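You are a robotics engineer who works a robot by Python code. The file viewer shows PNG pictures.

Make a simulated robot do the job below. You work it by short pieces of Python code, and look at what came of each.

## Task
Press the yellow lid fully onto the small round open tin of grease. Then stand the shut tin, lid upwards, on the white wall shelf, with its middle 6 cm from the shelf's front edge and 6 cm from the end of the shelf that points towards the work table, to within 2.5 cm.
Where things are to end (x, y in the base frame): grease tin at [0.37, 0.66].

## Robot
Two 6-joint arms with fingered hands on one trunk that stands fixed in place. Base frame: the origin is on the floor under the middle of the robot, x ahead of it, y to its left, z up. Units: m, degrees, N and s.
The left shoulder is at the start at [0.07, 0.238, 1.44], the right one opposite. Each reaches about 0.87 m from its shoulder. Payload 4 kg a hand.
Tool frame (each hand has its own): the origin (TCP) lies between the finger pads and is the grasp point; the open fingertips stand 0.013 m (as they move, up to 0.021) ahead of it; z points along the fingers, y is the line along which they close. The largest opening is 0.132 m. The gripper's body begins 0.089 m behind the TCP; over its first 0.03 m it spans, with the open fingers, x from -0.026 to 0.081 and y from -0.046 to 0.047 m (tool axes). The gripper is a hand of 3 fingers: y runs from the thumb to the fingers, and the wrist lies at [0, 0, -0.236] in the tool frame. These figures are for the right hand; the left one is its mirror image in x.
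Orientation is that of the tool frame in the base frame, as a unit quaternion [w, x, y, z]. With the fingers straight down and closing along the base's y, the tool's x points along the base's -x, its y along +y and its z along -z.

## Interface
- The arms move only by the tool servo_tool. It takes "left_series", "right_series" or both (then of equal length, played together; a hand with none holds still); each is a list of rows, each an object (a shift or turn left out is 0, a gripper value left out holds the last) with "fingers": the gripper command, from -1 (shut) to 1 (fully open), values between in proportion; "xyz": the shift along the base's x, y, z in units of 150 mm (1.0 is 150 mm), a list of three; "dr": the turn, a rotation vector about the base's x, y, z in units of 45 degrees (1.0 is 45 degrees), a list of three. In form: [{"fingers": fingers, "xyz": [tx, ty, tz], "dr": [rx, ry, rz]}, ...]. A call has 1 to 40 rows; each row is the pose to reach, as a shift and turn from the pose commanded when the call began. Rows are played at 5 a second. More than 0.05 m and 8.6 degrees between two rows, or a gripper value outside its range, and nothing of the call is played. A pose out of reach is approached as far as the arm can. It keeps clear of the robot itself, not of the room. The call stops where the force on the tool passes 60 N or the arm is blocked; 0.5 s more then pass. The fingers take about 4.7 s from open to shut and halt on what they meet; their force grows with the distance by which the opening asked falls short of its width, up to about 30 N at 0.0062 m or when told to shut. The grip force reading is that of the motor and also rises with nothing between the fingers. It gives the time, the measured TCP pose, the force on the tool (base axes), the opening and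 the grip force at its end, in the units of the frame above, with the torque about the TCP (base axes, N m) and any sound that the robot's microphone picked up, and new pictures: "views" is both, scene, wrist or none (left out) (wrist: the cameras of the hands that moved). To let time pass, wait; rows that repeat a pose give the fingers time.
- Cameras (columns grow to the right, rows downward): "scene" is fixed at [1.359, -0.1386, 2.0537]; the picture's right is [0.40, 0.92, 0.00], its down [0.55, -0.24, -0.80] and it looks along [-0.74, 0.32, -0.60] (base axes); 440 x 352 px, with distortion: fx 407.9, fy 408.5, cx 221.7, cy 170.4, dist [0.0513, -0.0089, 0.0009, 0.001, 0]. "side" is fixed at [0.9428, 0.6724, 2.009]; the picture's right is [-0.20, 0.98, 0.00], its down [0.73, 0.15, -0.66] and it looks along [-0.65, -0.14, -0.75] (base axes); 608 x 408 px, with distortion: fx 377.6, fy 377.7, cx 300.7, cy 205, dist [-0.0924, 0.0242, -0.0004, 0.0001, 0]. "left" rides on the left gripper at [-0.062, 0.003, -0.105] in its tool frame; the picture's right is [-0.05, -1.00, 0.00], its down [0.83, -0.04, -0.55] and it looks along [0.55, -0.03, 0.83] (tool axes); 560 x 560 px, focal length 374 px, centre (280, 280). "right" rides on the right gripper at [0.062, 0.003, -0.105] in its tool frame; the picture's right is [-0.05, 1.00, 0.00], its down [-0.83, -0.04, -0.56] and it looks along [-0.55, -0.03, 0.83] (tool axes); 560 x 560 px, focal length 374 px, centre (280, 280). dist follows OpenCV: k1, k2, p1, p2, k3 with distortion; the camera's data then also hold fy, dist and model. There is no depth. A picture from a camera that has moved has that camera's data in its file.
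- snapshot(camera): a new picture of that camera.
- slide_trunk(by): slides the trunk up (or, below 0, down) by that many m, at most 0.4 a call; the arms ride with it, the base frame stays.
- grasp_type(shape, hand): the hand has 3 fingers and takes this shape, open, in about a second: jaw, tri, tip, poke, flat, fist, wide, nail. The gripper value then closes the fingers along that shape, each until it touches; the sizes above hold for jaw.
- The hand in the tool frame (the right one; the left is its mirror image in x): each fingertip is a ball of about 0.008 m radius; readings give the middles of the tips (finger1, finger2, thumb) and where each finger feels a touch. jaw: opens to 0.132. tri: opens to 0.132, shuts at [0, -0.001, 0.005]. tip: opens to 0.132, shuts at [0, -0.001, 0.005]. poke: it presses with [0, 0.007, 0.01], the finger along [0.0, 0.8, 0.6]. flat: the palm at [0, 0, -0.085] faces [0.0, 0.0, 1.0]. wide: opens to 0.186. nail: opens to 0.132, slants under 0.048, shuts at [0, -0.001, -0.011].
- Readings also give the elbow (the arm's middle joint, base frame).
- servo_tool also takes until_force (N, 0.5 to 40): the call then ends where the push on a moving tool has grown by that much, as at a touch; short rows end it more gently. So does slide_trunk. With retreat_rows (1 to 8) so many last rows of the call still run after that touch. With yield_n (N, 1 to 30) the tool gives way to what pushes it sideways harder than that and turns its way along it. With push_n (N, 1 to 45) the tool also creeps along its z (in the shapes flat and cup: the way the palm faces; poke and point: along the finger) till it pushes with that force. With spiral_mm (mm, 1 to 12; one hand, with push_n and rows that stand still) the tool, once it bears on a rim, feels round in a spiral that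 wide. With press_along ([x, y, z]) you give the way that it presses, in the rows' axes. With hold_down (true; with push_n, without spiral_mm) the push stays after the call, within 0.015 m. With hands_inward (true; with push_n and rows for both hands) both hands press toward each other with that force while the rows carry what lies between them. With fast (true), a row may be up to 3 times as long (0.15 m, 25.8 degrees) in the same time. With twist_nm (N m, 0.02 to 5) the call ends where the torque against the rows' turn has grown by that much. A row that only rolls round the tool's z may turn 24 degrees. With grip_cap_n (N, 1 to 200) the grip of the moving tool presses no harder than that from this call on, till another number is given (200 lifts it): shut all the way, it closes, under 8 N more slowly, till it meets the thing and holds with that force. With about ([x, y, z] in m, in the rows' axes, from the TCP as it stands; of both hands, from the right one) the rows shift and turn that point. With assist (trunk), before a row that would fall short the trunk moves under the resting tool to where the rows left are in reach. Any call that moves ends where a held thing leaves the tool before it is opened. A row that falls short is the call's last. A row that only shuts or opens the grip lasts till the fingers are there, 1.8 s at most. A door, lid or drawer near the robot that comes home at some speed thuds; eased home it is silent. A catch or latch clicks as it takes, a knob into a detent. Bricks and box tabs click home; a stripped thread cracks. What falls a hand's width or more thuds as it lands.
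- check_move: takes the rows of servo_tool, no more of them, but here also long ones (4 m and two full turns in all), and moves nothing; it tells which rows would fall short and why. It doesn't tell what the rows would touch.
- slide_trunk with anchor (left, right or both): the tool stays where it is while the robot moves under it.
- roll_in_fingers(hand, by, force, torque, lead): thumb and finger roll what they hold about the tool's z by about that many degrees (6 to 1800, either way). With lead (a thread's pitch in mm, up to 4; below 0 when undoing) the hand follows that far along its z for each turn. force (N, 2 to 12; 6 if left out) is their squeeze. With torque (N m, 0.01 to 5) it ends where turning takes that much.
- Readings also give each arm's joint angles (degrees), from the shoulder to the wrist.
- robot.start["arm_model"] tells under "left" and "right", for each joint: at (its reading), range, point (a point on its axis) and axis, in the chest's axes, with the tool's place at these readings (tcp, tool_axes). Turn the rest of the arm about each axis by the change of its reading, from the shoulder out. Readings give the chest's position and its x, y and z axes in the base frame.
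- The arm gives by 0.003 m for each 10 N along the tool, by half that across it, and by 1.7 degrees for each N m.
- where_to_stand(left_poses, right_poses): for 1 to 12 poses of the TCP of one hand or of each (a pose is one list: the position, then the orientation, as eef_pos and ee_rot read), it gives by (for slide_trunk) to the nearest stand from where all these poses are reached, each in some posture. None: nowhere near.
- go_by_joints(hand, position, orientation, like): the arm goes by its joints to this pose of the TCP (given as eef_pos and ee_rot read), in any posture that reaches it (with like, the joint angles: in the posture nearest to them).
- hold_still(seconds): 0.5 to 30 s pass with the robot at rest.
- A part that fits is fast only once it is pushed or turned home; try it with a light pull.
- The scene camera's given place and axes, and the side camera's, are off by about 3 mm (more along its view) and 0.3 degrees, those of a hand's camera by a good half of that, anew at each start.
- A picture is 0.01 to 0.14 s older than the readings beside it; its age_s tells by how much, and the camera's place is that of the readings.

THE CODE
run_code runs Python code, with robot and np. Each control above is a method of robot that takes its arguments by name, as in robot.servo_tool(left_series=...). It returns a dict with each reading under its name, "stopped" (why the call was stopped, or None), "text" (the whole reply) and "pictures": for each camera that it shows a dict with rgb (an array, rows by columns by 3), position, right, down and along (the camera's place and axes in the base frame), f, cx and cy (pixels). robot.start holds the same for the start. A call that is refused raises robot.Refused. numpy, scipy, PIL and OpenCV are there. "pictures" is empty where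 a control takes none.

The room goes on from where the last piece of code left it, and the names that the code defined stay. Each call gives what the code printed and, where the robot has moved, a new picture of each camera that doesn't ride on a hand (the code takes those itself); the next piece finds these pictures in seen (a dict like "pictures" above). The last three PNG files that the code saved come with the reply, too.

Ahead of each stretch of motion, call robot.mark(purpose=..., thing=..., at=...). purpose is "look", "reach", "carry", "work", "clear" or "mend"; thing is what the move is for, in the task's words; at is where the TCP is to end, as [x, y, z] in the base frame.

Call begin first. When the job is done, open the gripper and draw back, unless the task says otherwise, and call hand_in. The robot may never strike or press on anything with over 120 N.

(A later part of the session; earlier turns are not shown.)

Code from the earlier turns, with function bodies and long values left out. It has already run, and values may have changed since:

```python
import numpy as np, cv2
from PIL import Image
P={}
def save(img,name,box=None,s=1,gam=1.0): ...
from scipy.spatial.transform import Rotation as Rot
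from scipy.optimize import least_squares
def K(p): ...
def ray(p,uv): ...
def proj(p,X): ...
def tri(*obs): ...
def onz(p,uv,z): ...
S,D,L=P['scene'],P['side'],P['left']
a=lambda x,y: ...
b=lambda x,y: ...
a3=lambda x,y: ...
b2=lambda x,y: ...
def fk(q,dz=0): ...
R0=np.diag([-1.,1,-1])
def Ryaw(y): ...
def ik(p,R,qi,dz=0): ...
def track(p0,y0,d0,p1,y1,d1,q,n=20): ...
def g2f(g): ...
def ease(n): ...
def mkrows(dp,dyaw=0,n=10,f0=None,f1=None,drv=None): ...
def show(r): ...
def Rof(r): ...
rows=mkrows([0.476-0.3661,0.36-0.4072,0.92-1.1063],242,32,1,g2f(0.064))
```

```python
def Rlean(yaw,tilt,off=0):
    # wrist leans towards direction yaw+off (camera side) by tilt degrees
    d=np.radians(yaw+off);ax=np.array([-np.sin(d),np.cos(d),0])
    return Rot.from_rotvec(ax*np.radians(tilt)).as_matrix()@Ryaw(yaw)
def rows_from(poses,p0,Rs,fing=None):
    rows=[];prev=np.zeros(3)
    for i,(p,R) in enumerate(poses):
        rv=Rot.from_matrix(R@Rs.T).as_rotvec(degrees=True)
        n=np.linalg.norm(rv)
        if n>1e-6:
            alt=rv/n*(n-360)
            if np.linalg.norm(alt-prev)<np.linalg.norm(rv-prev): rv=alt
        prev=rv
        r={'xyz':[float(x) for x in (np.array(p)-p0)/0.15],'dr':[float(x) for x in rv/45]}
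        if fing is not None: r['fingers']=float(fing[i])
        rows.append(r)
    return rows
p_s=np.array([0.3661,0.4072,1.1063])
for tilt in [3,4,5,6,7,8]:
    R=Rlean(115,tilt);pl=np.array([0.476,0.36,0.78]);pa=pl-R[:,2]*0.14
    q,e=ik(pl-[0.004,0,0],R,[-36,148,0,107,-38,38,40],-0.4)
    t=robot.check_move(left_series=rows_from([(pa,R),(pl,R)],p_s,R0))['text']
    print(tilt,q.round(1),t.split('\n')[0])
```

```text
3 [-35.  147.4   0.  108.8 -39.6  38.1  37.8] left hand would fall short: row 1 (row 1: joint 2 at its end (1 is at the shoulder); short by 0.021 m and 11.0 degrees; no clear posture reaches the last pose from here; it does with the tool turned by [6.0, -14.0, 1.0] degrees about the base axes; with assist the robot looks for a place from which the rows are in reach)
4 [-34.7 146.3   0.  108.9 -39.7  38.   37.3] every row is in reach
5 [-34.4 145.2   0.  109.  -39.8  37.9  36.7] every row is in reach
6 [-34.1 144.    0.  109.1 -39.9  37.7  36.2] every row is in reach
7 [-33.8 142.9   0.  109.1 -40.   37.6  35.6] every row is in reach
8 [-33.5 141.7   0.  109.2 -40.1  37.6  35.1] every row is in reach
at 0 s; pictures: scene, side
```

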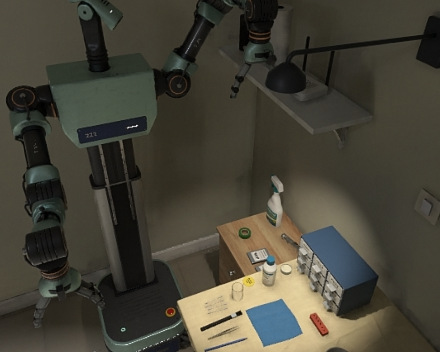

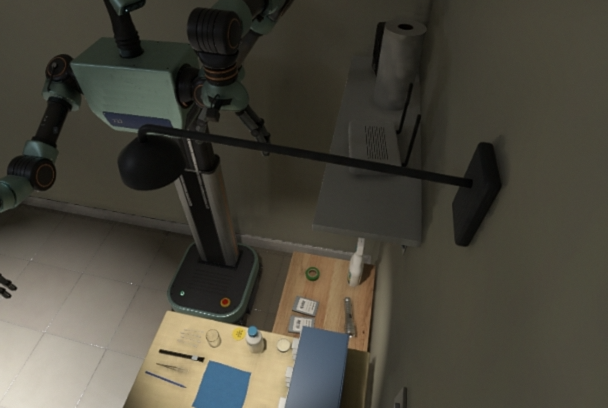

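```python
YL,TL=98,4.8
Rl=Rlean(YL,TL);pl=np.array([0.476,0.36,0.78]);pa=pl-Rl[:,2]*0.145+[-0.004,0.002,0]
n=16;ss=ease(n)
poses=[(p_s+(pa-p_s)*s,Rlean(YL*s,TL*s)) for s in ss]
fing=[1+(g2f(0.064)-1)*s for s in ss]
rows=rows_from(poses,p_s,R0,fing)
t=robot.check_move(left_series=rows)['text'];print(t)
if t.startswith('every row'):
    robot.mark(purpose='reach',thing='yellow lid',at=[float(x) for x in pa])
    r=robot.slide_trunk(by=-0.4);show(r)
    V1=robot.snapshot(camera='left')['pictures']['left']
    p1=np.array(r['left_eef_pos'])
    poses=[(p1+(pa-p1)*s,Rlean(YL*s,TL*s)) for s in ss]
    r=robot.servo_tool(left_series=rows_from(poses,p1,Rof(r),fing));show(r)
    V2=robot.snapshot(camera='left')['pictures']['left']
    save(V2['rgb'],'c.png',s=2)
```

```text
every row is in reach
left fingertips at the last pose, as now bent (base frame): [[0.393, 0.375, 1.319], [0.396, 0.351, 1.321], [0.542, 0.384, 1.321]]
time_s: 5.2
left_eef_pos: [0.365, 0.4077, 1.1063]
left_ee_rot: [-0.001, 0.0, 1.0, -0.001]
left_wrist_force: [0.1, -0.5, -0.3]
left_wrist_torque: [-0.02, 0.0, -0.03]
left_finger_gap: 0.1321
left_grip_force: 0.2
left_shape: jaw
left_fingertips: [[-0.0116, 0.0738, 0.0053], [0.0117, 0.0744, 0.0055], [-0.0003, -0.0754, 0.0035]]
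left_joint angles: [11.2, 144.9, 0.0, 100.0, -34.3, 93.0, -84.3]
left_elbow: [0.0502, 0.4242, 1.3018]
trunk travel left (down, up): [-0.485, 0.455]
chest position: [0.0032, 0.0006, 1.0416]
time_s: 9.5
left_eef_pos: [0.4682, 0.3729, 0.925]
left_ee_rot: [0.03, 0.752, -0.658, 0.027]
left_wrist_force: [0.3, -0.2, 0.3]
left_wrist_torque: [-0.03, 0.0, 0.01]
left_finger_gap: 0.0636
left_grip_force: 0.0
left_shape: jaw
left_fingertips: [[-0.0115, 0.0402, 0.006], [0.0121, 0.0396, 0.006], [-0.0007, -0.0411, 0.0039]]
left_joint angles: [-16.4, 145.9, 0.0, 103.6, -32.2, 61.6, 13.8]
left_elbow: [0.1751, 0.417, 1.2846]
left joints allow a turn about the tool's z of: [180.0, -150.0]
trunk travel left (down, up): [-0.485, 0.455]
chest position: [0.0036, 0.0004, 1.0417]
at 10 s; pictures: scene, side, c.png
```

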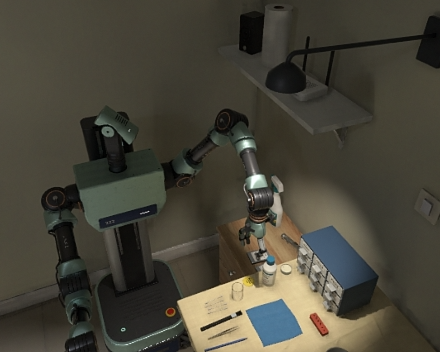

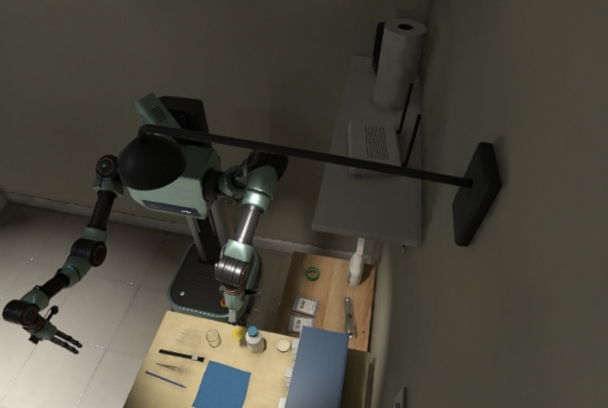

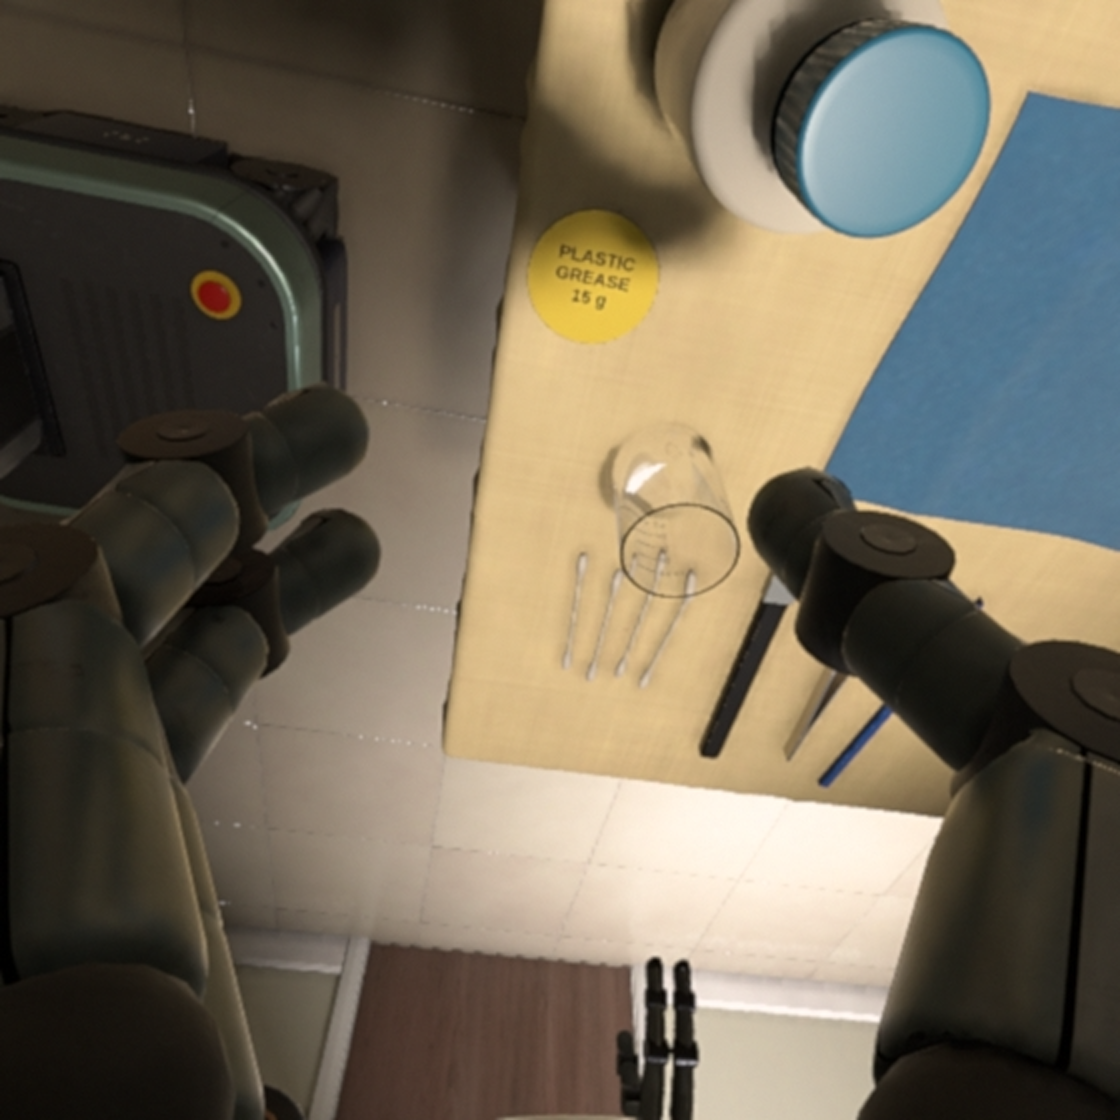

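```python
print({k:v for k,v in V2.items() if k!='rgb'})
save(V2['rgb'],'a.png',box=(245,85,345,185),s=10)
h=lambda x,y:(x/2,y/2)
print('lid',tri((S,a(338,463)),(D,b(440,288)),(V2,h(593,277))))
print('cap',tri((S,a(559,237)),(D,b(577,255)),(V2,h(890,134))))
print('glass',tri((S,a(226,518)),(D,b(174,303)),(V2,h(680,551))))
print('cloth2',tri((S,a(667,638)),(D,b(562,680)),(V2,h(1028,92))))
print('corner',tri((S,a3(532,903)),(D,b2(367,685)),(V2,h(444,755))))
print('corner',tri((L,(908/2,52/2)),(V2,h(444,755))))
print('estop',tri((L,h(720,266)),(V2,h(214,296)),))
save(V1['rgb'],'b.png',s=1.5)
```

```text
{'position': array([0.4581, 0.4421, 1.0246]), 'right': array([ 0.9828,  0.1842, -0.0111]), 'down': array([ 0.1511, -0.7695,  0.6205]), 'along': array([ 0.1058, -0.6116, -0.7841]), 'f': 373.6, 'cx': 280.0, 'cy': 280.0, 'age_s': 0.04}
lid (array([0.4788, 0.3613, 0.7708]), [0.0062, 0.0027, 0.0038])
cap (array([0.5071, 0.4306, 0.8989]), [0.0046, 0.0032, 0.0017])
glass (array([0.5221, 0.2921, 0.8235]), [0.0068, 0.0026, 0.005])
cloth2 (array([0.5941, 0.4377, 0.7682]), [0.0049, 0.0042, 0.0013])
corner (array([0.4516, 0.0808, 0.763 ]), [0.0081, 0.0035, 0.0052])
corner (array([0.4526, 0.0839, 0.7602]), [0.0024, 0.0024])
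estop (array([0.1492, 0.1198, 0.2636]), [0.0026, 0.0026])
at 10 s; pictures: a.png, b.png
```

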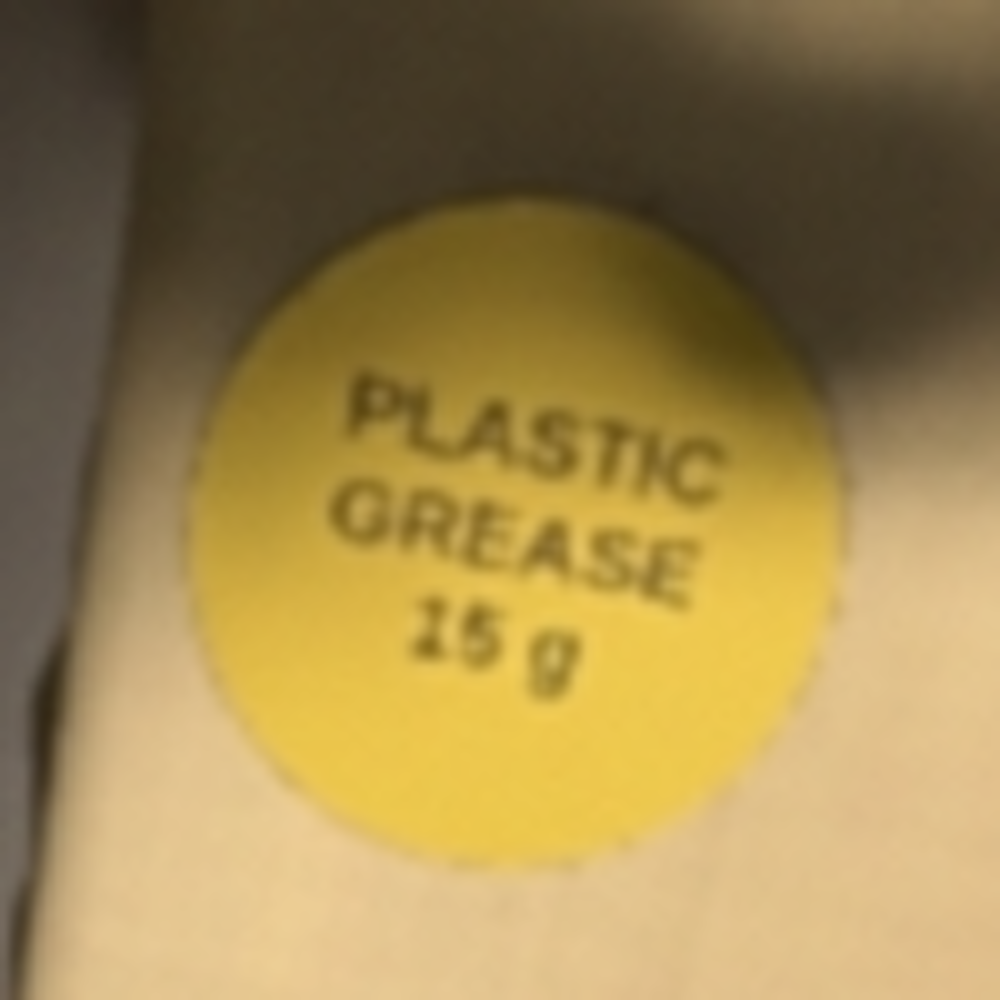

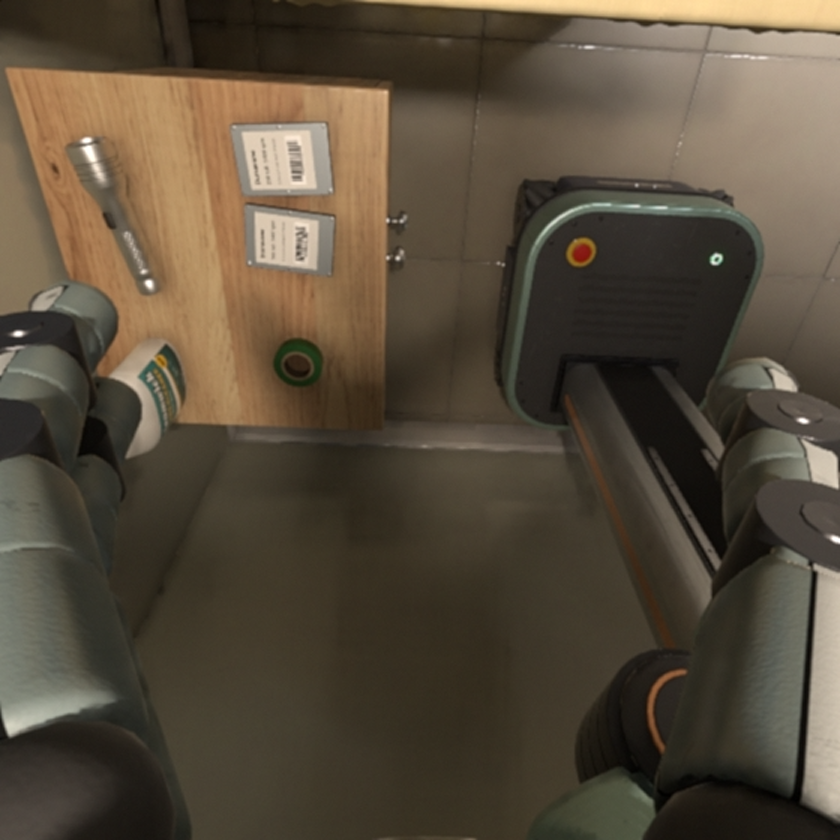

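```python
v15=lambda x,y:(x/1.5,y/1.5)
OBS={
'lid':[('S',S,a(338,463)),('D',D,b(440,288)),('H',V2,(245+51.7,85+54.0))],
'cap':[('S',S,a(559,237)),('D',D,b(577,255)),('H',V2,h(890,134))],
'glass':[('S',S,a(226,518)),('D',D,b(174,303)),('H',V2,h(680,552))],
'cloth2':[('S',S,a(667,638)),('D',D,b(562,680)),('H',V2,h(1028,92))],
'cloth1':[('S',S,a(308,753)),('D',D,b(147,553))],
'tin':[('S',S,a(711,332)),('D',D,b(886,398))],
'corner':[('S',S,a3(532,903)),('D',D,b2(367,685)),('H',V2,h(444,755)),('H',L,h(910,52))],
'estop':[('S',S,a3(512,935)),('D',D,b2(496,664)),('H',L,h(720,266)),('H',V1,v15(581,252)),('H',V2,h(214,296))],
'led':[('S',S,a3(369.5,989)),('D',D,b2(401,645)),('H',L,h(855,274)),('H',V1,v15(716.5,259.5))],
'tape':[('S',S,a3(734,695)),('D',D,b2(688,600)),('H',L,h(449,352)),('H',V1,v15(297,364))],
'cabc':[('S',S,a3(649,683)),('D',D,b2(646,555)),('H',L,h(526,424)),('H',V1,v15(383,430))],
'shelf1':[('S',S,a3(941,390)),('D',D,b2(691,492))],
'shelf2':[('S',S,a3(1117,345)),('D',D,b2(926,530))],
'ant2':[('S',S,a3(999,152)),('D',D,b2(921,254))],
'ant1':[('S',S,a3(924,111)),('D',D,b2(905,184))],
'h1a':[('S',S,a(843,140)),('D',D,b(980,340))],
'h1b':[('S',S,a(885,200)),('D',D,b(968,430))],
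'drw':[('S',S,a(862,18)),('D',D,b(1076,210))],
}
def corr(p,e):
    M=np.array([p['right'],p['down'],p['along']]).T
    M2=M@Rot.from_rotvec(e[3:]).as_matrix()
    q=dict(p);q['position']=np.array(p['position'])+M@e[:3];q['right'],q['down'],q['along']=M2.T
    return q
SIG={'S':np.r_[.003,.003,.005,[np.radians(.3)]*3],'D':np.r_[.003,.003,.005,[np.radians(.3)]*3],'H':np.r_[.0017,.0017,.0025,[np.radians(.18)]*3]}
KNOWN=[]
def BA():
    names=list(OBS);X0=np.array([tri(*[(p,u) for c,p,u in OBS[n]])[0] for n in names])
    def f(x):
        E={c:x[6*i:6*i+6]*SIG[c] for i,c in enumerate('SDH')};res=[x[:18]]
        for j,n in enumerate(names):
            X=X0[j]+x[18+3*j:21+3*j]*.001
            for c,p,u in OBS[n]: res.append((proj(corr(p,E[c]),X)[0]-u)/(0.5 if c!='H' else 0.7))
        for c,p,u,X,sg in KNOWN: res.append((proj(corr(p,E[c]),X)[0]-u)/sg)
        return np.concatenate(res)
    s=least_squares(f,np.zeros(18+3*len(names)),loss='soft_l1',diff_step=None)
    E={c:s.x[6*i:6*i+6]*SIG[c] for i,c in enumerate('SDH')}
    XX={n:X0[j]+s.x[18+3*j:21+3*j]*.001 for j,n in enumerate(names)}
    return E,XX,s
E,XX,s=BA()
for c in E: print(c,E[c][:3],np.degrees(E[c][3:]))
for n in XX: print(n,XX[n],[ (proj(corr(p,E[c]),XX[n])[0]-u).round(1).tolist() for c,p,u in OBS[n]])
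def overlay(p,curves,name,box=None,s=4,gam=1):
    box=box or (0,0,p['rgb'].shape[1],p['rgb'].shape[0])
    im=np.asarray(p['rgb'])[box[1]:box[3],box[0]:box[2]]
    im=(255*(im/255.)**gam).astype(np.uint8)
    im=cv2.resize(im,None,fx=s,fy=s,interpolation=cv2.INTER_CUBIC)
    cols=[(255,0,0),(0,255,0),(0,128,255),(255,0,255)]
    for i,c in enumerate(curves):
        for u in proj(p,c): cv2.circle(im,(int(round((u[0]-box[0])*s-.5)),int(round((u[1]-box[1])*s-.5))),1,cols[i%4],-1)
    Image.fromarray(im).save(name)
def circ(c,rad,n=60,R=np.eye(3)):
    t=np.linspace(0,2*np.pi,n,endpoint=False);return np.array(c)+rad*np.c_[np.cos(t),np.sin(t),0*t]@R.T
def ball(p,c,rad=0.008):
    v=c-p['position'];v/=np.linalg.norm(v);e1=np.cross(v,[1,0,0]);e1/=np.linalg.norm(e1)
    return circ(c,rad,40,np.c_[e1,np.cross(v,e1),v])
r2=r
tips=[np.array(r['left_eef_pos'])+Rof(r)@np.array(t) for t in [[-0.012,0.040,0.006],[0.012,0.040,0.006],[0,-0.0408,0.004]]]
Vc=corr(V2,E['H'])
overlay(Vc,[ball(Vc,t) for t in tips],'a.png',box=(110,170,450,330),s=4,gam=.6)
```

```text
S [-0.0002  0.0006 -0.0031] [-0.2686  0.1961 -0.2849]
D [0.0003 0.001  0.0017] [-0.0826  0.0633 -0.0531]
H [-0.001  -0.0006 -0.0021] [0.0879 0.0401 0.0385]
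lid [0.4809 0.3634 0.7633] [[-0.0, -0.0], [0.0, 0.0], [-0.0, 0.0]]
cap [0.5099 0.4332 0.8925] [[-0.0, -0.1], [-0.2, 0.1], [-0.0, -0.0]]
glass [0.5253 0.294  0.8187] [[0.3, 0.1], [0.1, 0.1], [-0.1, 0.1]]
cloth2 [0.5977 0.4409 0.7612] [[-0.1, 0.1], [0.1, -0.1], [0.0, -0.0]]
cloth1 [0.5891 0.2967 0.7626] [[-0.2, -0.1], [0.0, 0.2]]
tin [0.4905 0.5226 0.7755] [[0.1, 0.0], [-0.0, -0.1]]
corner [0.4537 0.082  0.7582] [[-0.2, 0.3], [0.1, -0.5], [-0.1, 0.1], [-0.4, -0.4]]
estop [0.1488 0.1198 0.2599] [[0.2, -0.1], [-0.1, 0.4], [0.1, 0.3], [0.5, 0.2], [0.1, -0.3]]
led [ 0.1467 -0.1185  0.2533] [[0.0, -0.0], [0.1, 0.2], [-0.0, 0.2], [0.1, 0.0]]
tape [0.0842 0.5489 0.586 ] [[0.3, 0.2], [-0.2, 0.2], [-0.1, 0.1], [0.0, 0.4]]
cabc [-0.0309  0.4399  0.5542] [[-0.4, -0.3], [0.2, -0.9], [-0.1, -0.2], [0.0, -0.9]]
shelf1 [0.4268 0.5966 1.3581] [[-0.1, -0.1], [0.0, 0.1]]
shelf2 [0.4323 0.8274 1.3652] [[0.0, 0.0], [-0.0, -0.0]]
ant2 [0.216  0.7867 1.5259] [[-0.3, -1.3], [0.0, 0.4]]
ant1 [0.0842 0.7699 1.528 ] [[0.2, 0.6], [-0.0, -0.3]]
h1a [0.5062 0.5595 0.8848] [[0.3, 0.3], [-0.1, -0.3]]
h1b [0.5326 0.5615 0.8786] [[0.2, 0.1], [-0.0, -0.2]]
drw [0.4727 0.5828 0.9118] [[-0.3, -0.3], [0.1, 0.3]]
at 10 s; pictures: a.png
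```

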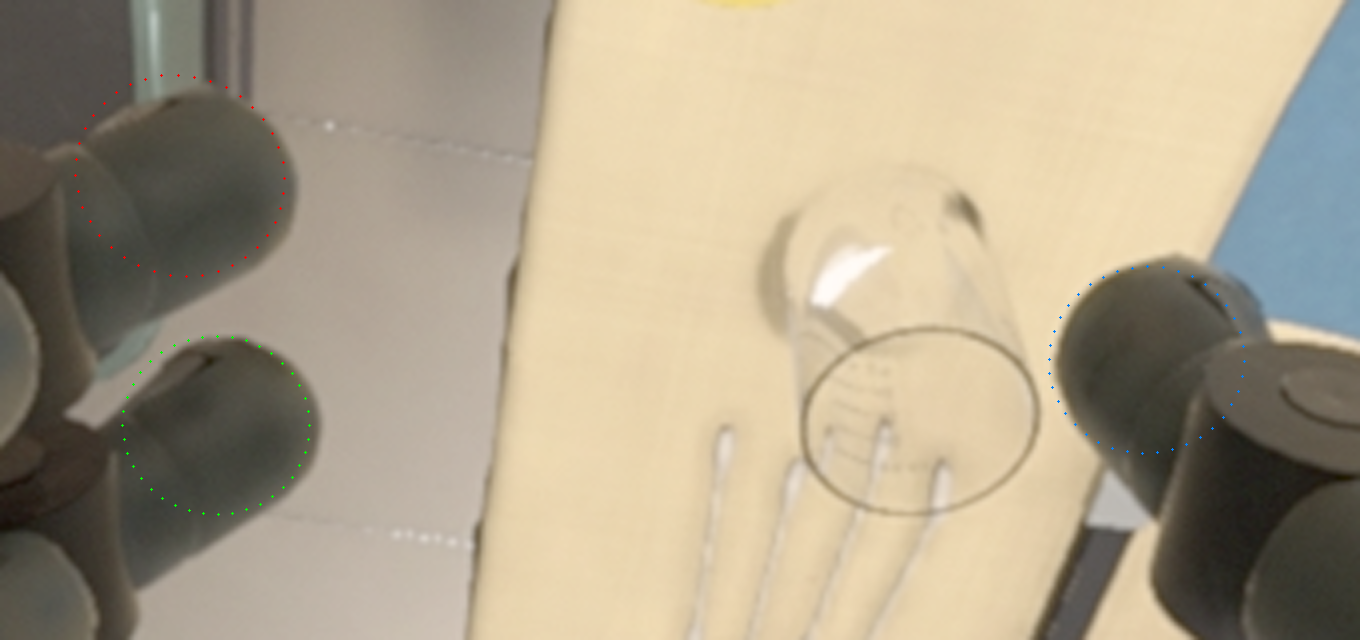

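```python
for t,d in zip(tips,[(2.5,.7),(2.5,0),(1.5,0)]):
    KNOWN.append(('H',V2,proj(Vc,t)[0]+d,t,1.5))
E,XX,s=BA()
for c in E: print(c,E[c][:3],np.degrees(E[c][3:]))
for n in ['lid','cap','tin','cloth2','corner','h1a','drw','glass']: print(n,XX[n])
Vc=corr(V2,E['H']);cx,cy,cz=XX['cap']
overlay(Vc,[circ(XX['lid'],0.0232),circ(XX['cap'],0.0145),circ([cx,cy,0.848],0.0255),circ([cx,cy,0.762],0.0255)],'a.png',box=(240,0,520,190),s=5)
p2=np.array(r2['left_eef_pos'])
for yaw,tilt in [(98,4.3),(98,4.8),(100,4.3),(100,4.6),(102,4.3)]:
    R=Rlean(yaw,tilt);pl=np.r_[XX['lid'][:2],0.773]
    print(yaw,tilt,robot.check_move(left_series=rows_from([(pl-R[:,2]*0.03,R),(pl,R)],p2,Rof(r2)))['text'].split('\n')[0], ik(pl-[0.004,0,0],R,[-36,148,0,107,-38,38,40],-0.4)[0].round(1))
```

```text
S [-0.0003  0.0005 -0.0028] [-0.2529  0.2043 -0.2677]
D [0.0004 0.0008 0.0018] [-0.0708  0.0721 -0.0346]
H [-0.0016 -0.0007 -0.0026] [0.051  0.052  0.0639]
lid [0.4803 0.3635 0.7635]
cap [0.5093 0.4333 0.8926]
tin [0.49   0.5227 0.7758]
cloth2 [0.5972 0.441  0.7615]
corner [0.4532 0.0822 0.7588]
h1a [0.5058 0.5596 0.8851]
drw [0.4723 0.5829 0.9121]
glass [0.5247 0.2941 0.819 ]
98 4.3 every row is in reach [-37.  146.7   0.  106.3 -36.5  38.7  16.9]
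98 4.8 every row is in reach [-36.9 146.3   0.  106.2 -36.2  38.8  16.4]
100 4.3 every row is in reach [-36.9 146.6   0.  106.5 -36.8  38.5  19.1]
100 4.6 every row is in reach [-36.8 146.3   0.  106.4 -36.6  38.6  18.8]
102 4.3 every row is in reach [-36.8 146.5   0.  106.6 -37.1  38.4  21.3]
at 10 s; pictures: scene, side, a.png
```

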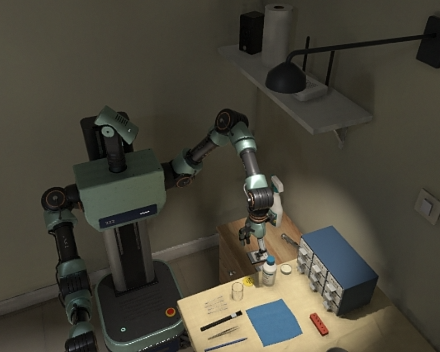

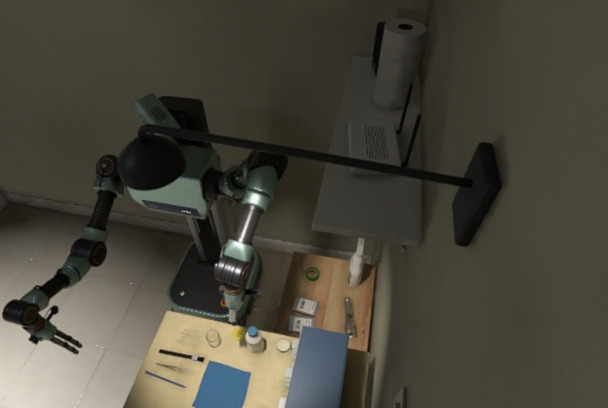

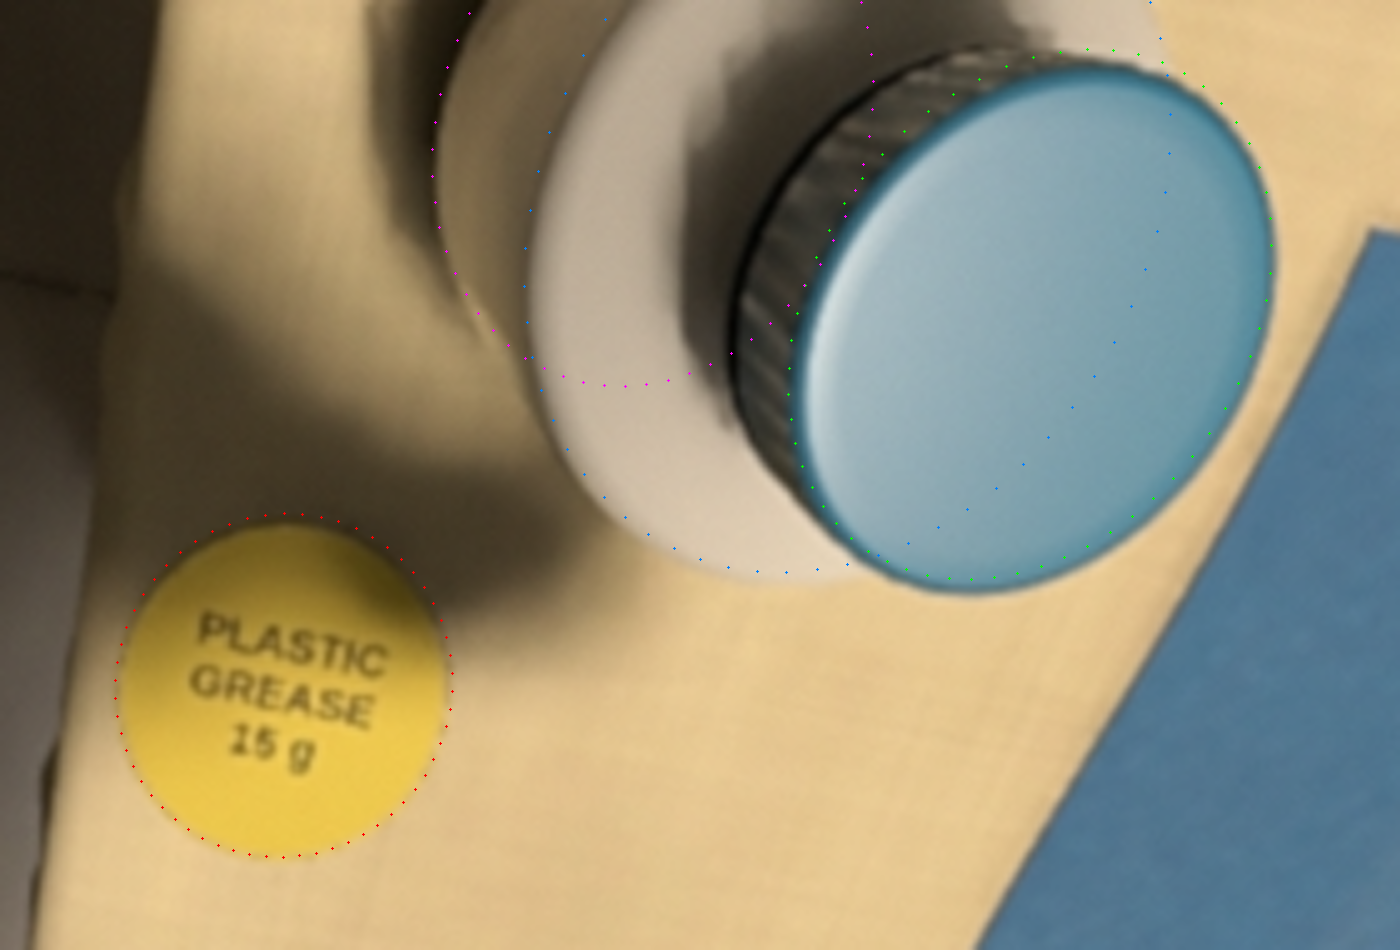

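```python
def avg(cam,n=6):
    ps=[robot.snapshot(camera=cam)['pictures'][cam] for _ in range(n)]
    p=dict(ps[0]);p['rgbf']=np.mean([np.asarray(x['rgb'],float) for x in ps],0);p['rgb']=p['rgbf'].round().astype(np.uint8);return p
V2a=avg('left');Sa=avg('scene');Da=avg('side')
save(V2a['rgb'],'a.png',box=(255,92,340,147),s=14,gam=.5)
save(Sa['rgb'],'b.png',box=(235,255,300,295),s=18)
save(Da['rgb'],'c.png',box=(225,320,300,360),s=16)
print(V2a['rgbf'][98:112,297].round())
```

```text
[[ 68.  58.  39.]
 [ 67.  56.  38.]
 [ 65.  55.  36.]
 [ 65.  55.  37.]
 [ 66.  55.  36.]
 [ 64.  52.  29.]
 [ 74.  61.  28.]
 [106.  89.  43.]
 [116.  96.  40.]
 [117.  95.  34.]
 [119.  97.  34.]
 [120.  98.  34.]
 [121.  98.  34.]
 [124. 101.  34.]]
at 10 s; pictures: a.png, b.png, c.png
```

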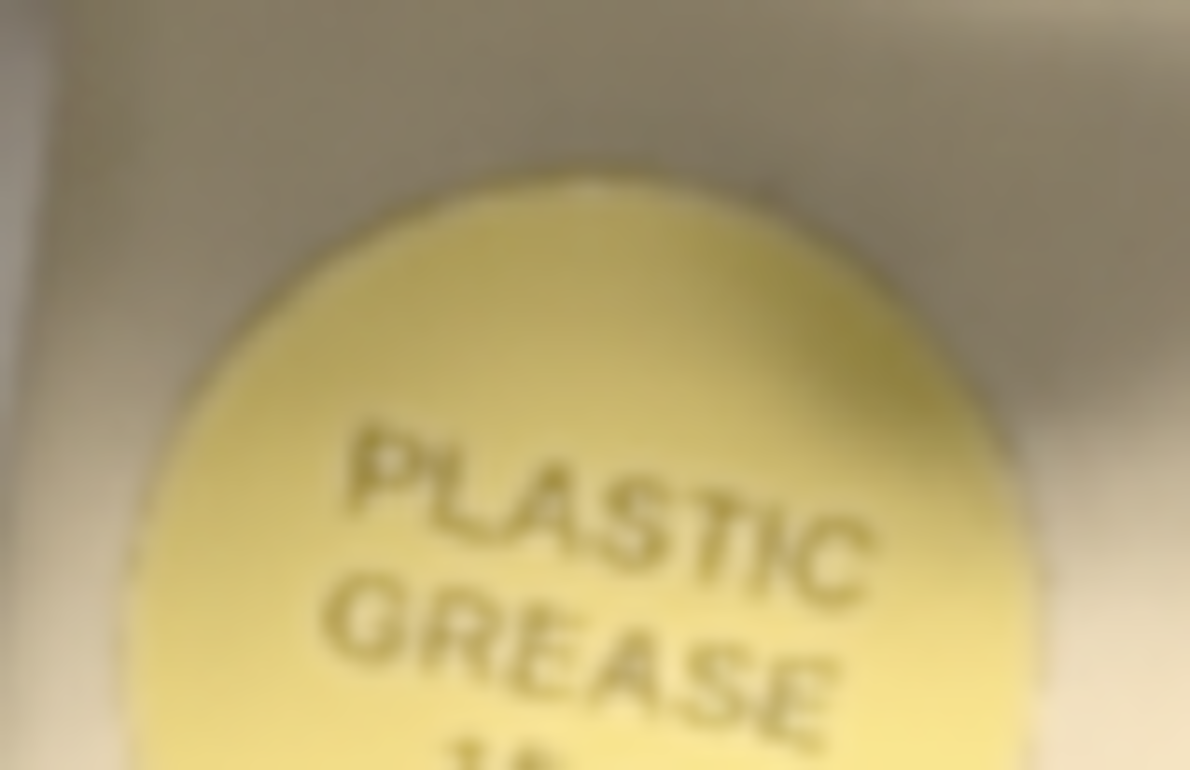

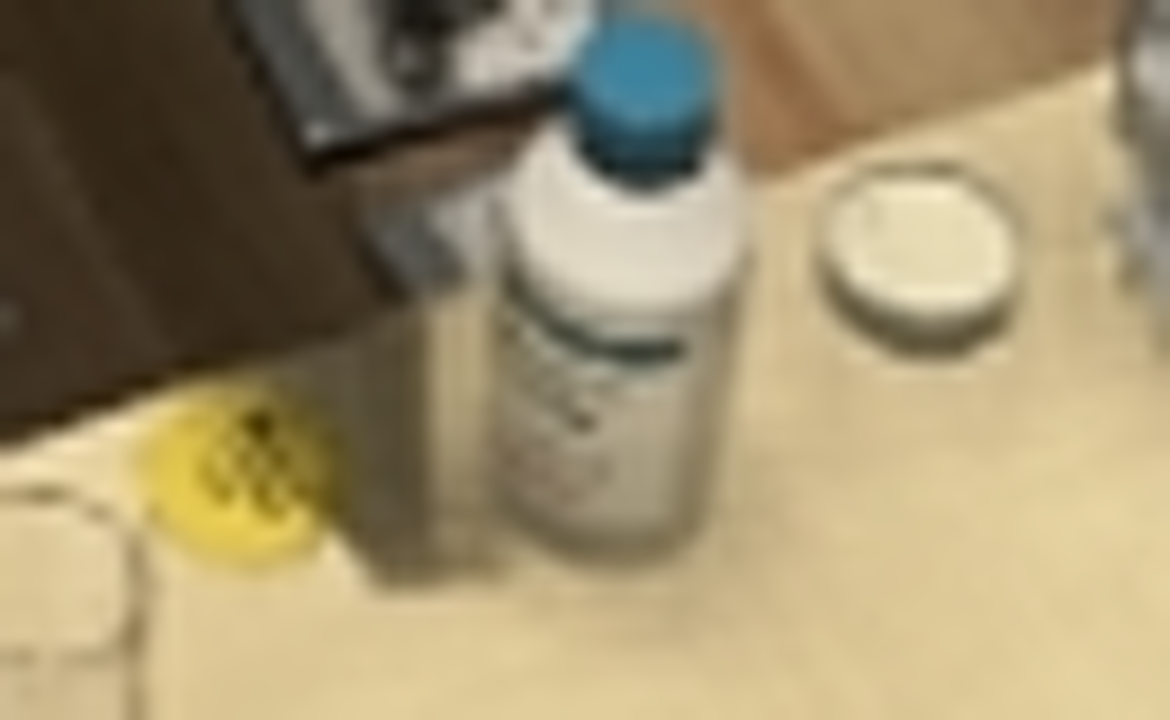

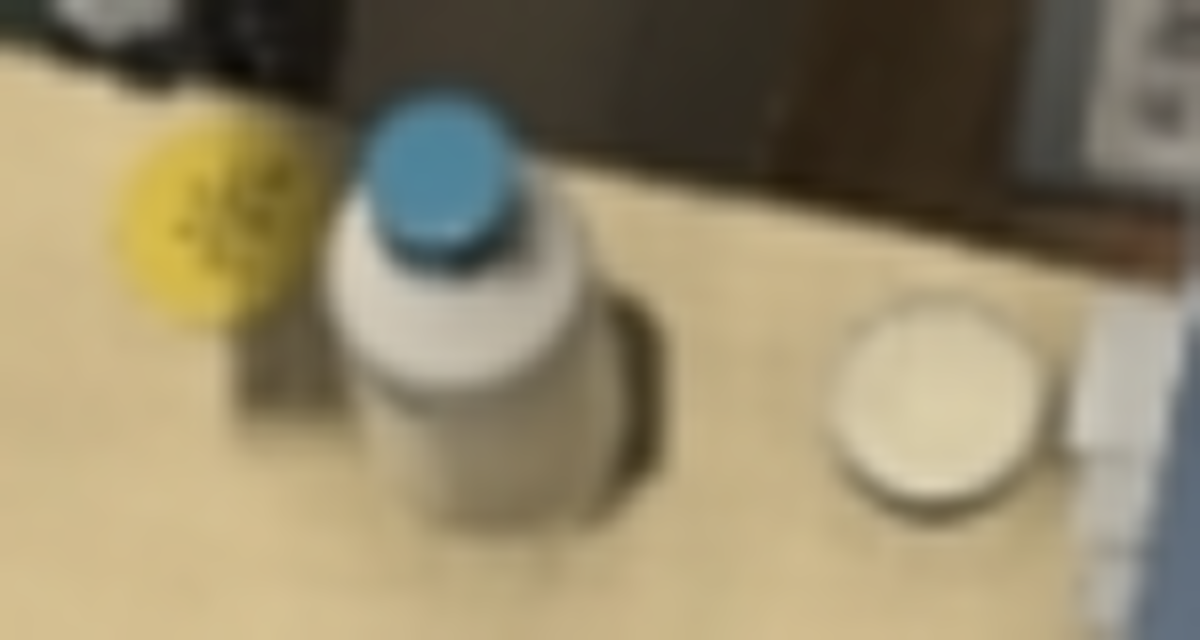

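```python
CMD={'p':pa.copy(),'R':Rl.copy()}
def go(p,R=None,n=None,g0=None,g1=None,pre=None,**kw):
    global r
    p=np.array(p,float);R=CMD['R'] if R is None else R
    rv=Rot.from_matrix(R@CMD['R'].T).as_rotvec()
    n=n or max(2,int(np.ceil(max(np.linalg.norm(p-CMD['p'])/0.02,np.degrees(np.linalg.norm(rv))/6))))
    ss=ease(n)
    poses=[(CMD['p']+(p-CMD['p'])*s,Rot.from_rotvec(rv*s).as_matrix()@CMD['R']) for s in ss]
    fing=None if g1 is None else [g2f(g1 if g0 is None else g0+(g1-g0)*s) for s in ss]
    r=robot.servo_tool(left_series=rows_from(poses,CMD['p'],CMD['R'],fing),**kw)
    if r['stopped']: CMD['p']=np.array(r['left_eef_pos']);CMD['R']=Rof(r)
    else: CMD['p']=p;CMD['R']=R
    show(r);return r
yd=Rl[:,1].copy()
pg=np.r_[0.4803,0.363,0.773]+yd*0.004
robot.mark(purpose='reach',thing='yellow lid',at=[float(x) for x in pg])
go(pg-Rl[:,2]*0.024,n=10)
V3=avg('left',4);r3=r
Vc=corr(V3,E['H'])
overlay(Vc,[circ(XX['lid'],0.0229)],'a.png',s=2,gam=.7)
overlay(Vc,[circ(XX['lid'],0.0229)],'b.png',box=(190,150,380,320),s=6,gam=.6)
```

```text
time_s: 11.8
left_eef_pos: [0.4748, 0.3642, 0.7977]
left_ee_rot: [0.03, 0.752, -0.658, 0.027]
left_wrist_force: [-0.4, -0.5, 0.1]
left_wrist_torque: [0.0, -0.01, 0.02]
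left_finger_gap: 0.0637
left_grip_force: 0.1
left_shape: jaw
left_fingertips: [[-0.0115, 0.0402, 0.006], [0.0121, 0.0396, 0.006], [-0.0007, -0.0411, 0.0039]]
left_joint angles: [-32.6, 145.7, 0.0, 107.2, -36.8, 42.6, 16.9]
left_elbow: [0.237, 0.4169, 1.2481]
left joints allow a turn about the tool's z of: [190.0, -150.0]
trunk travel left (down, up): [-0.485, 0.455]
chest position: [0.0041, -0.0001, 1.0403]
at 12 s; pictures: scene, side, a.png, b.png
```

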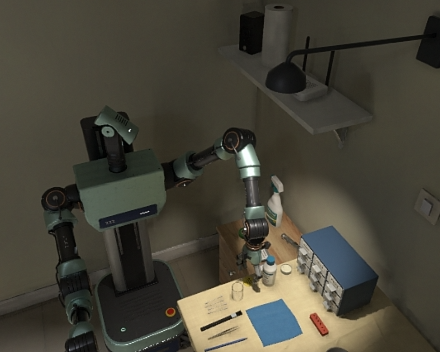

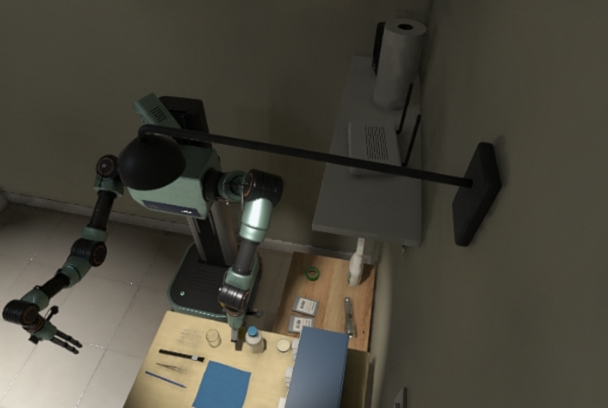

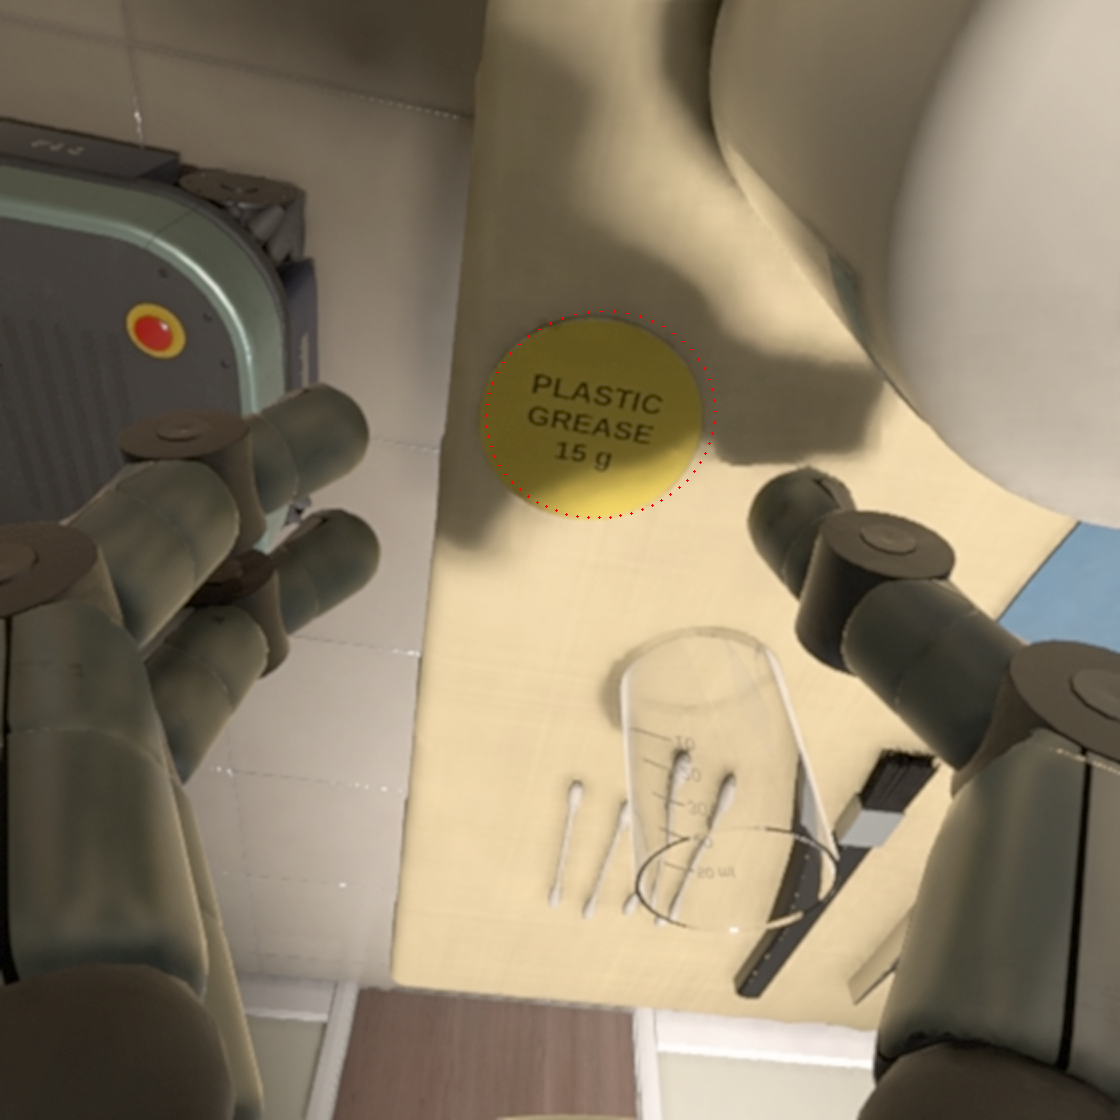

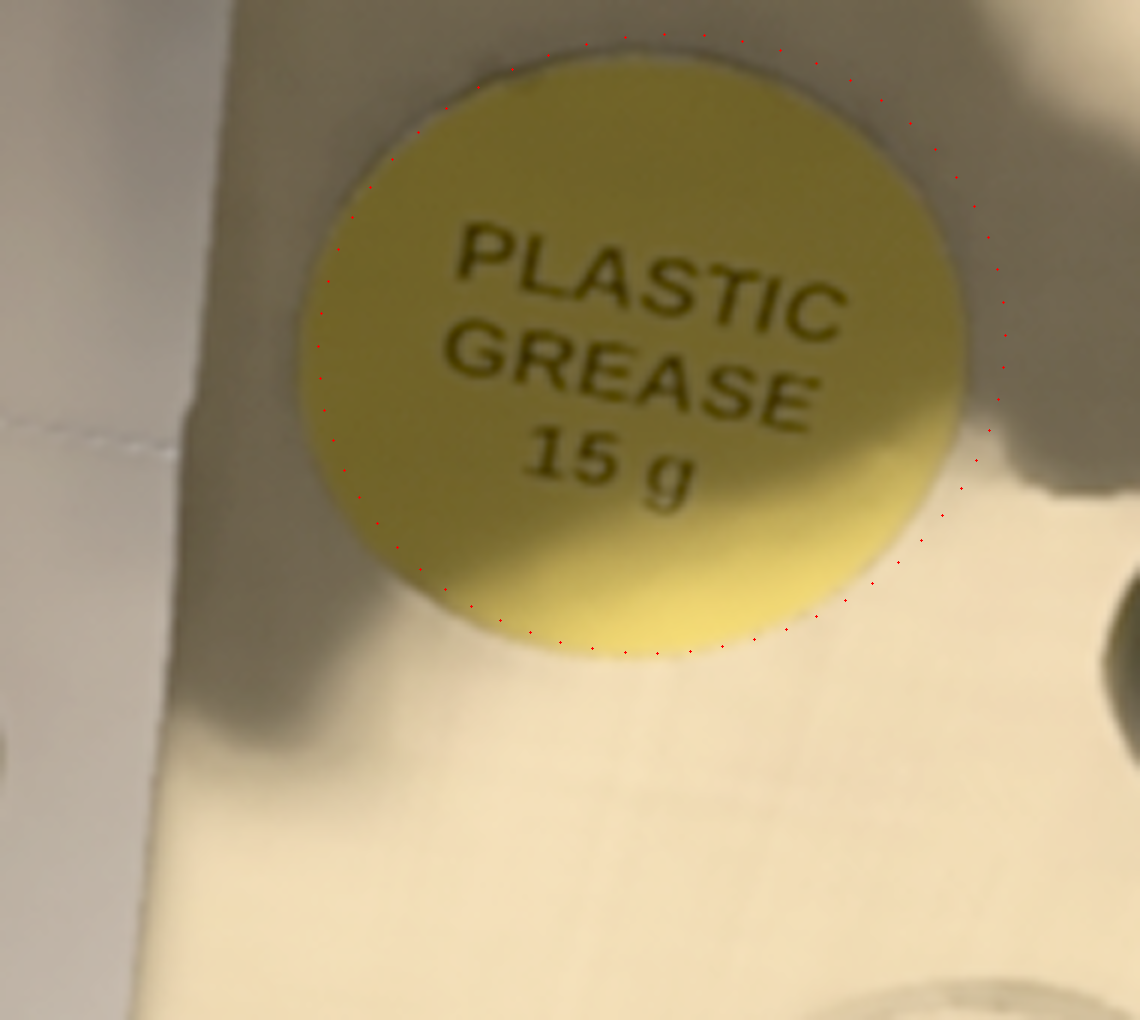

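```python
from scipy.ndimage import map_coordinates, gaussian_filter
def edge_pts(p,c,rad,feat,w=0.005,n=72,angs=None,sign=-1,R=np.eye(3)):
    out=[];rr=np.linspace(rad-w,rad+w,101)
    for t in (np.linspace(0,2*np.pi,n,endpoint=False) if angs is None else np.radians(angs)):
        U=proj(p,np.array(c)+np.outer(rr,R@[np.cos(t),np.sin(t),0]))
        v=map_coordinates(feat,[U[:,1]-.5,U[:,0]-.5],order=3)
        g=np.gradient(v)*sign;out.append(U[np.argmax(g)])
    return np.array(out)
def yel(p):
    f=p['rgbf'];return gaussian_filter(1-f[...,2]/(0.5*(f[...,0]+f[...,1])+1),0.7)
def fitc(p,U,z):
    X=np.array([onz(p,u,z) for u in U])[:,:2]
    s=least_squares(lambda x:np.linalg.norm(X-x[:2],axis=1)-x[2],np.r_[X.mean(0),0.02],loss='soft_l1',f_scale=0.0002)
    return s.x,np.std(s.fun).round(5)
V2c=corr(V2a,E['H']);V3c=corr(V3,E['H'])
U2=edge_pts(V2c,XX['lid'],0.0229,yel(V2a));U3=edge_pts(V3c,XX['lid'],0.0229,yel(V3))
for z in [0.757,0.76,0.763,0.766,0.769]:
    print(z,fitc(V2c,U2,z),fitc(V3c,U3,z),'raw',fitc(V2a,U2,z)[0],fitc(V3,U3,z)[0])
print({k:v for k,v in V3.items() if 'rgb' not in k})
for n,u in [('estop',h(154,330)),('glass',h(738,879)),('corner',h(391,985))]:
    print(n,proj(V3c,XX[n]),u)
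save(V3['rgb'],'a.png',box=(235,150,360,220),s=10,gam=.45)
```

```text
0.757 (array([0.4808, 0.3611, 0.0235]), np.float64(0.00018)) (array([0.4794, 0.3589, 0.0235]), np.float64(0.00026)) raw [0.4823 0.3595 0.0233] [0.481  0.3577 0.0233]
0.76 (array([0.4805, 0.362 , 0.0232]), np.float64(0.00018)) (array([0.479 , 0.3604, 0.023 ]), np.float64(0.00026)) raw [0.482  0.3604 0.0231] [0.4806 0.3593 0.0228]
0.763 (array([0.4802, 0.3629, 0.023 ]), np.float64(0.00017)) (array([0.4786, 0.362 , 0.0225]), np.float64(0.00025)) raw [0.4818 0.3613 0.0228] [0.4802 0.3609 0.0223]
0.766 (array([0.4799, 0.3638, 0.0227]), np.float64(0.00017)) (array([0.4782, 0.3636, 0.022 ]), np.float64(0.00025)) raw [0.4815 0.3622 0.0226] [0.4798 0.3625 0.0218]
0.769 (array([0.4797, 0.3648, 0.0224]), np.float64(0.00017)) (array([0.4778, 0.3651, 0.0215]), np.float64(0.00024)) raw [0.4812 0.3632 0.0223] [0.4794 0.364  0.0213]
{'position': array([0.4624, 0.4309, 0.8968]), 'right': array([ 0.9826,  0.1853, -0.0115]), 'down': array([ 0.1524, -0.7696,  0.62  ]), 'along': array([ 0.1061, -0.611 , -0.7845]), 'f': 373.6, 'cx': 280.0, 'cy': 280.0, 'age_s': 0.031}
estop [[ 76.7832 165.7218]] (77.0, 165.0)
glass [[373.2099 443.4819]] (369.0, 439.5)
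corner [[198.375  491.2275]] (195.5, 492.5)
at 12 s; pictures: a.png
```

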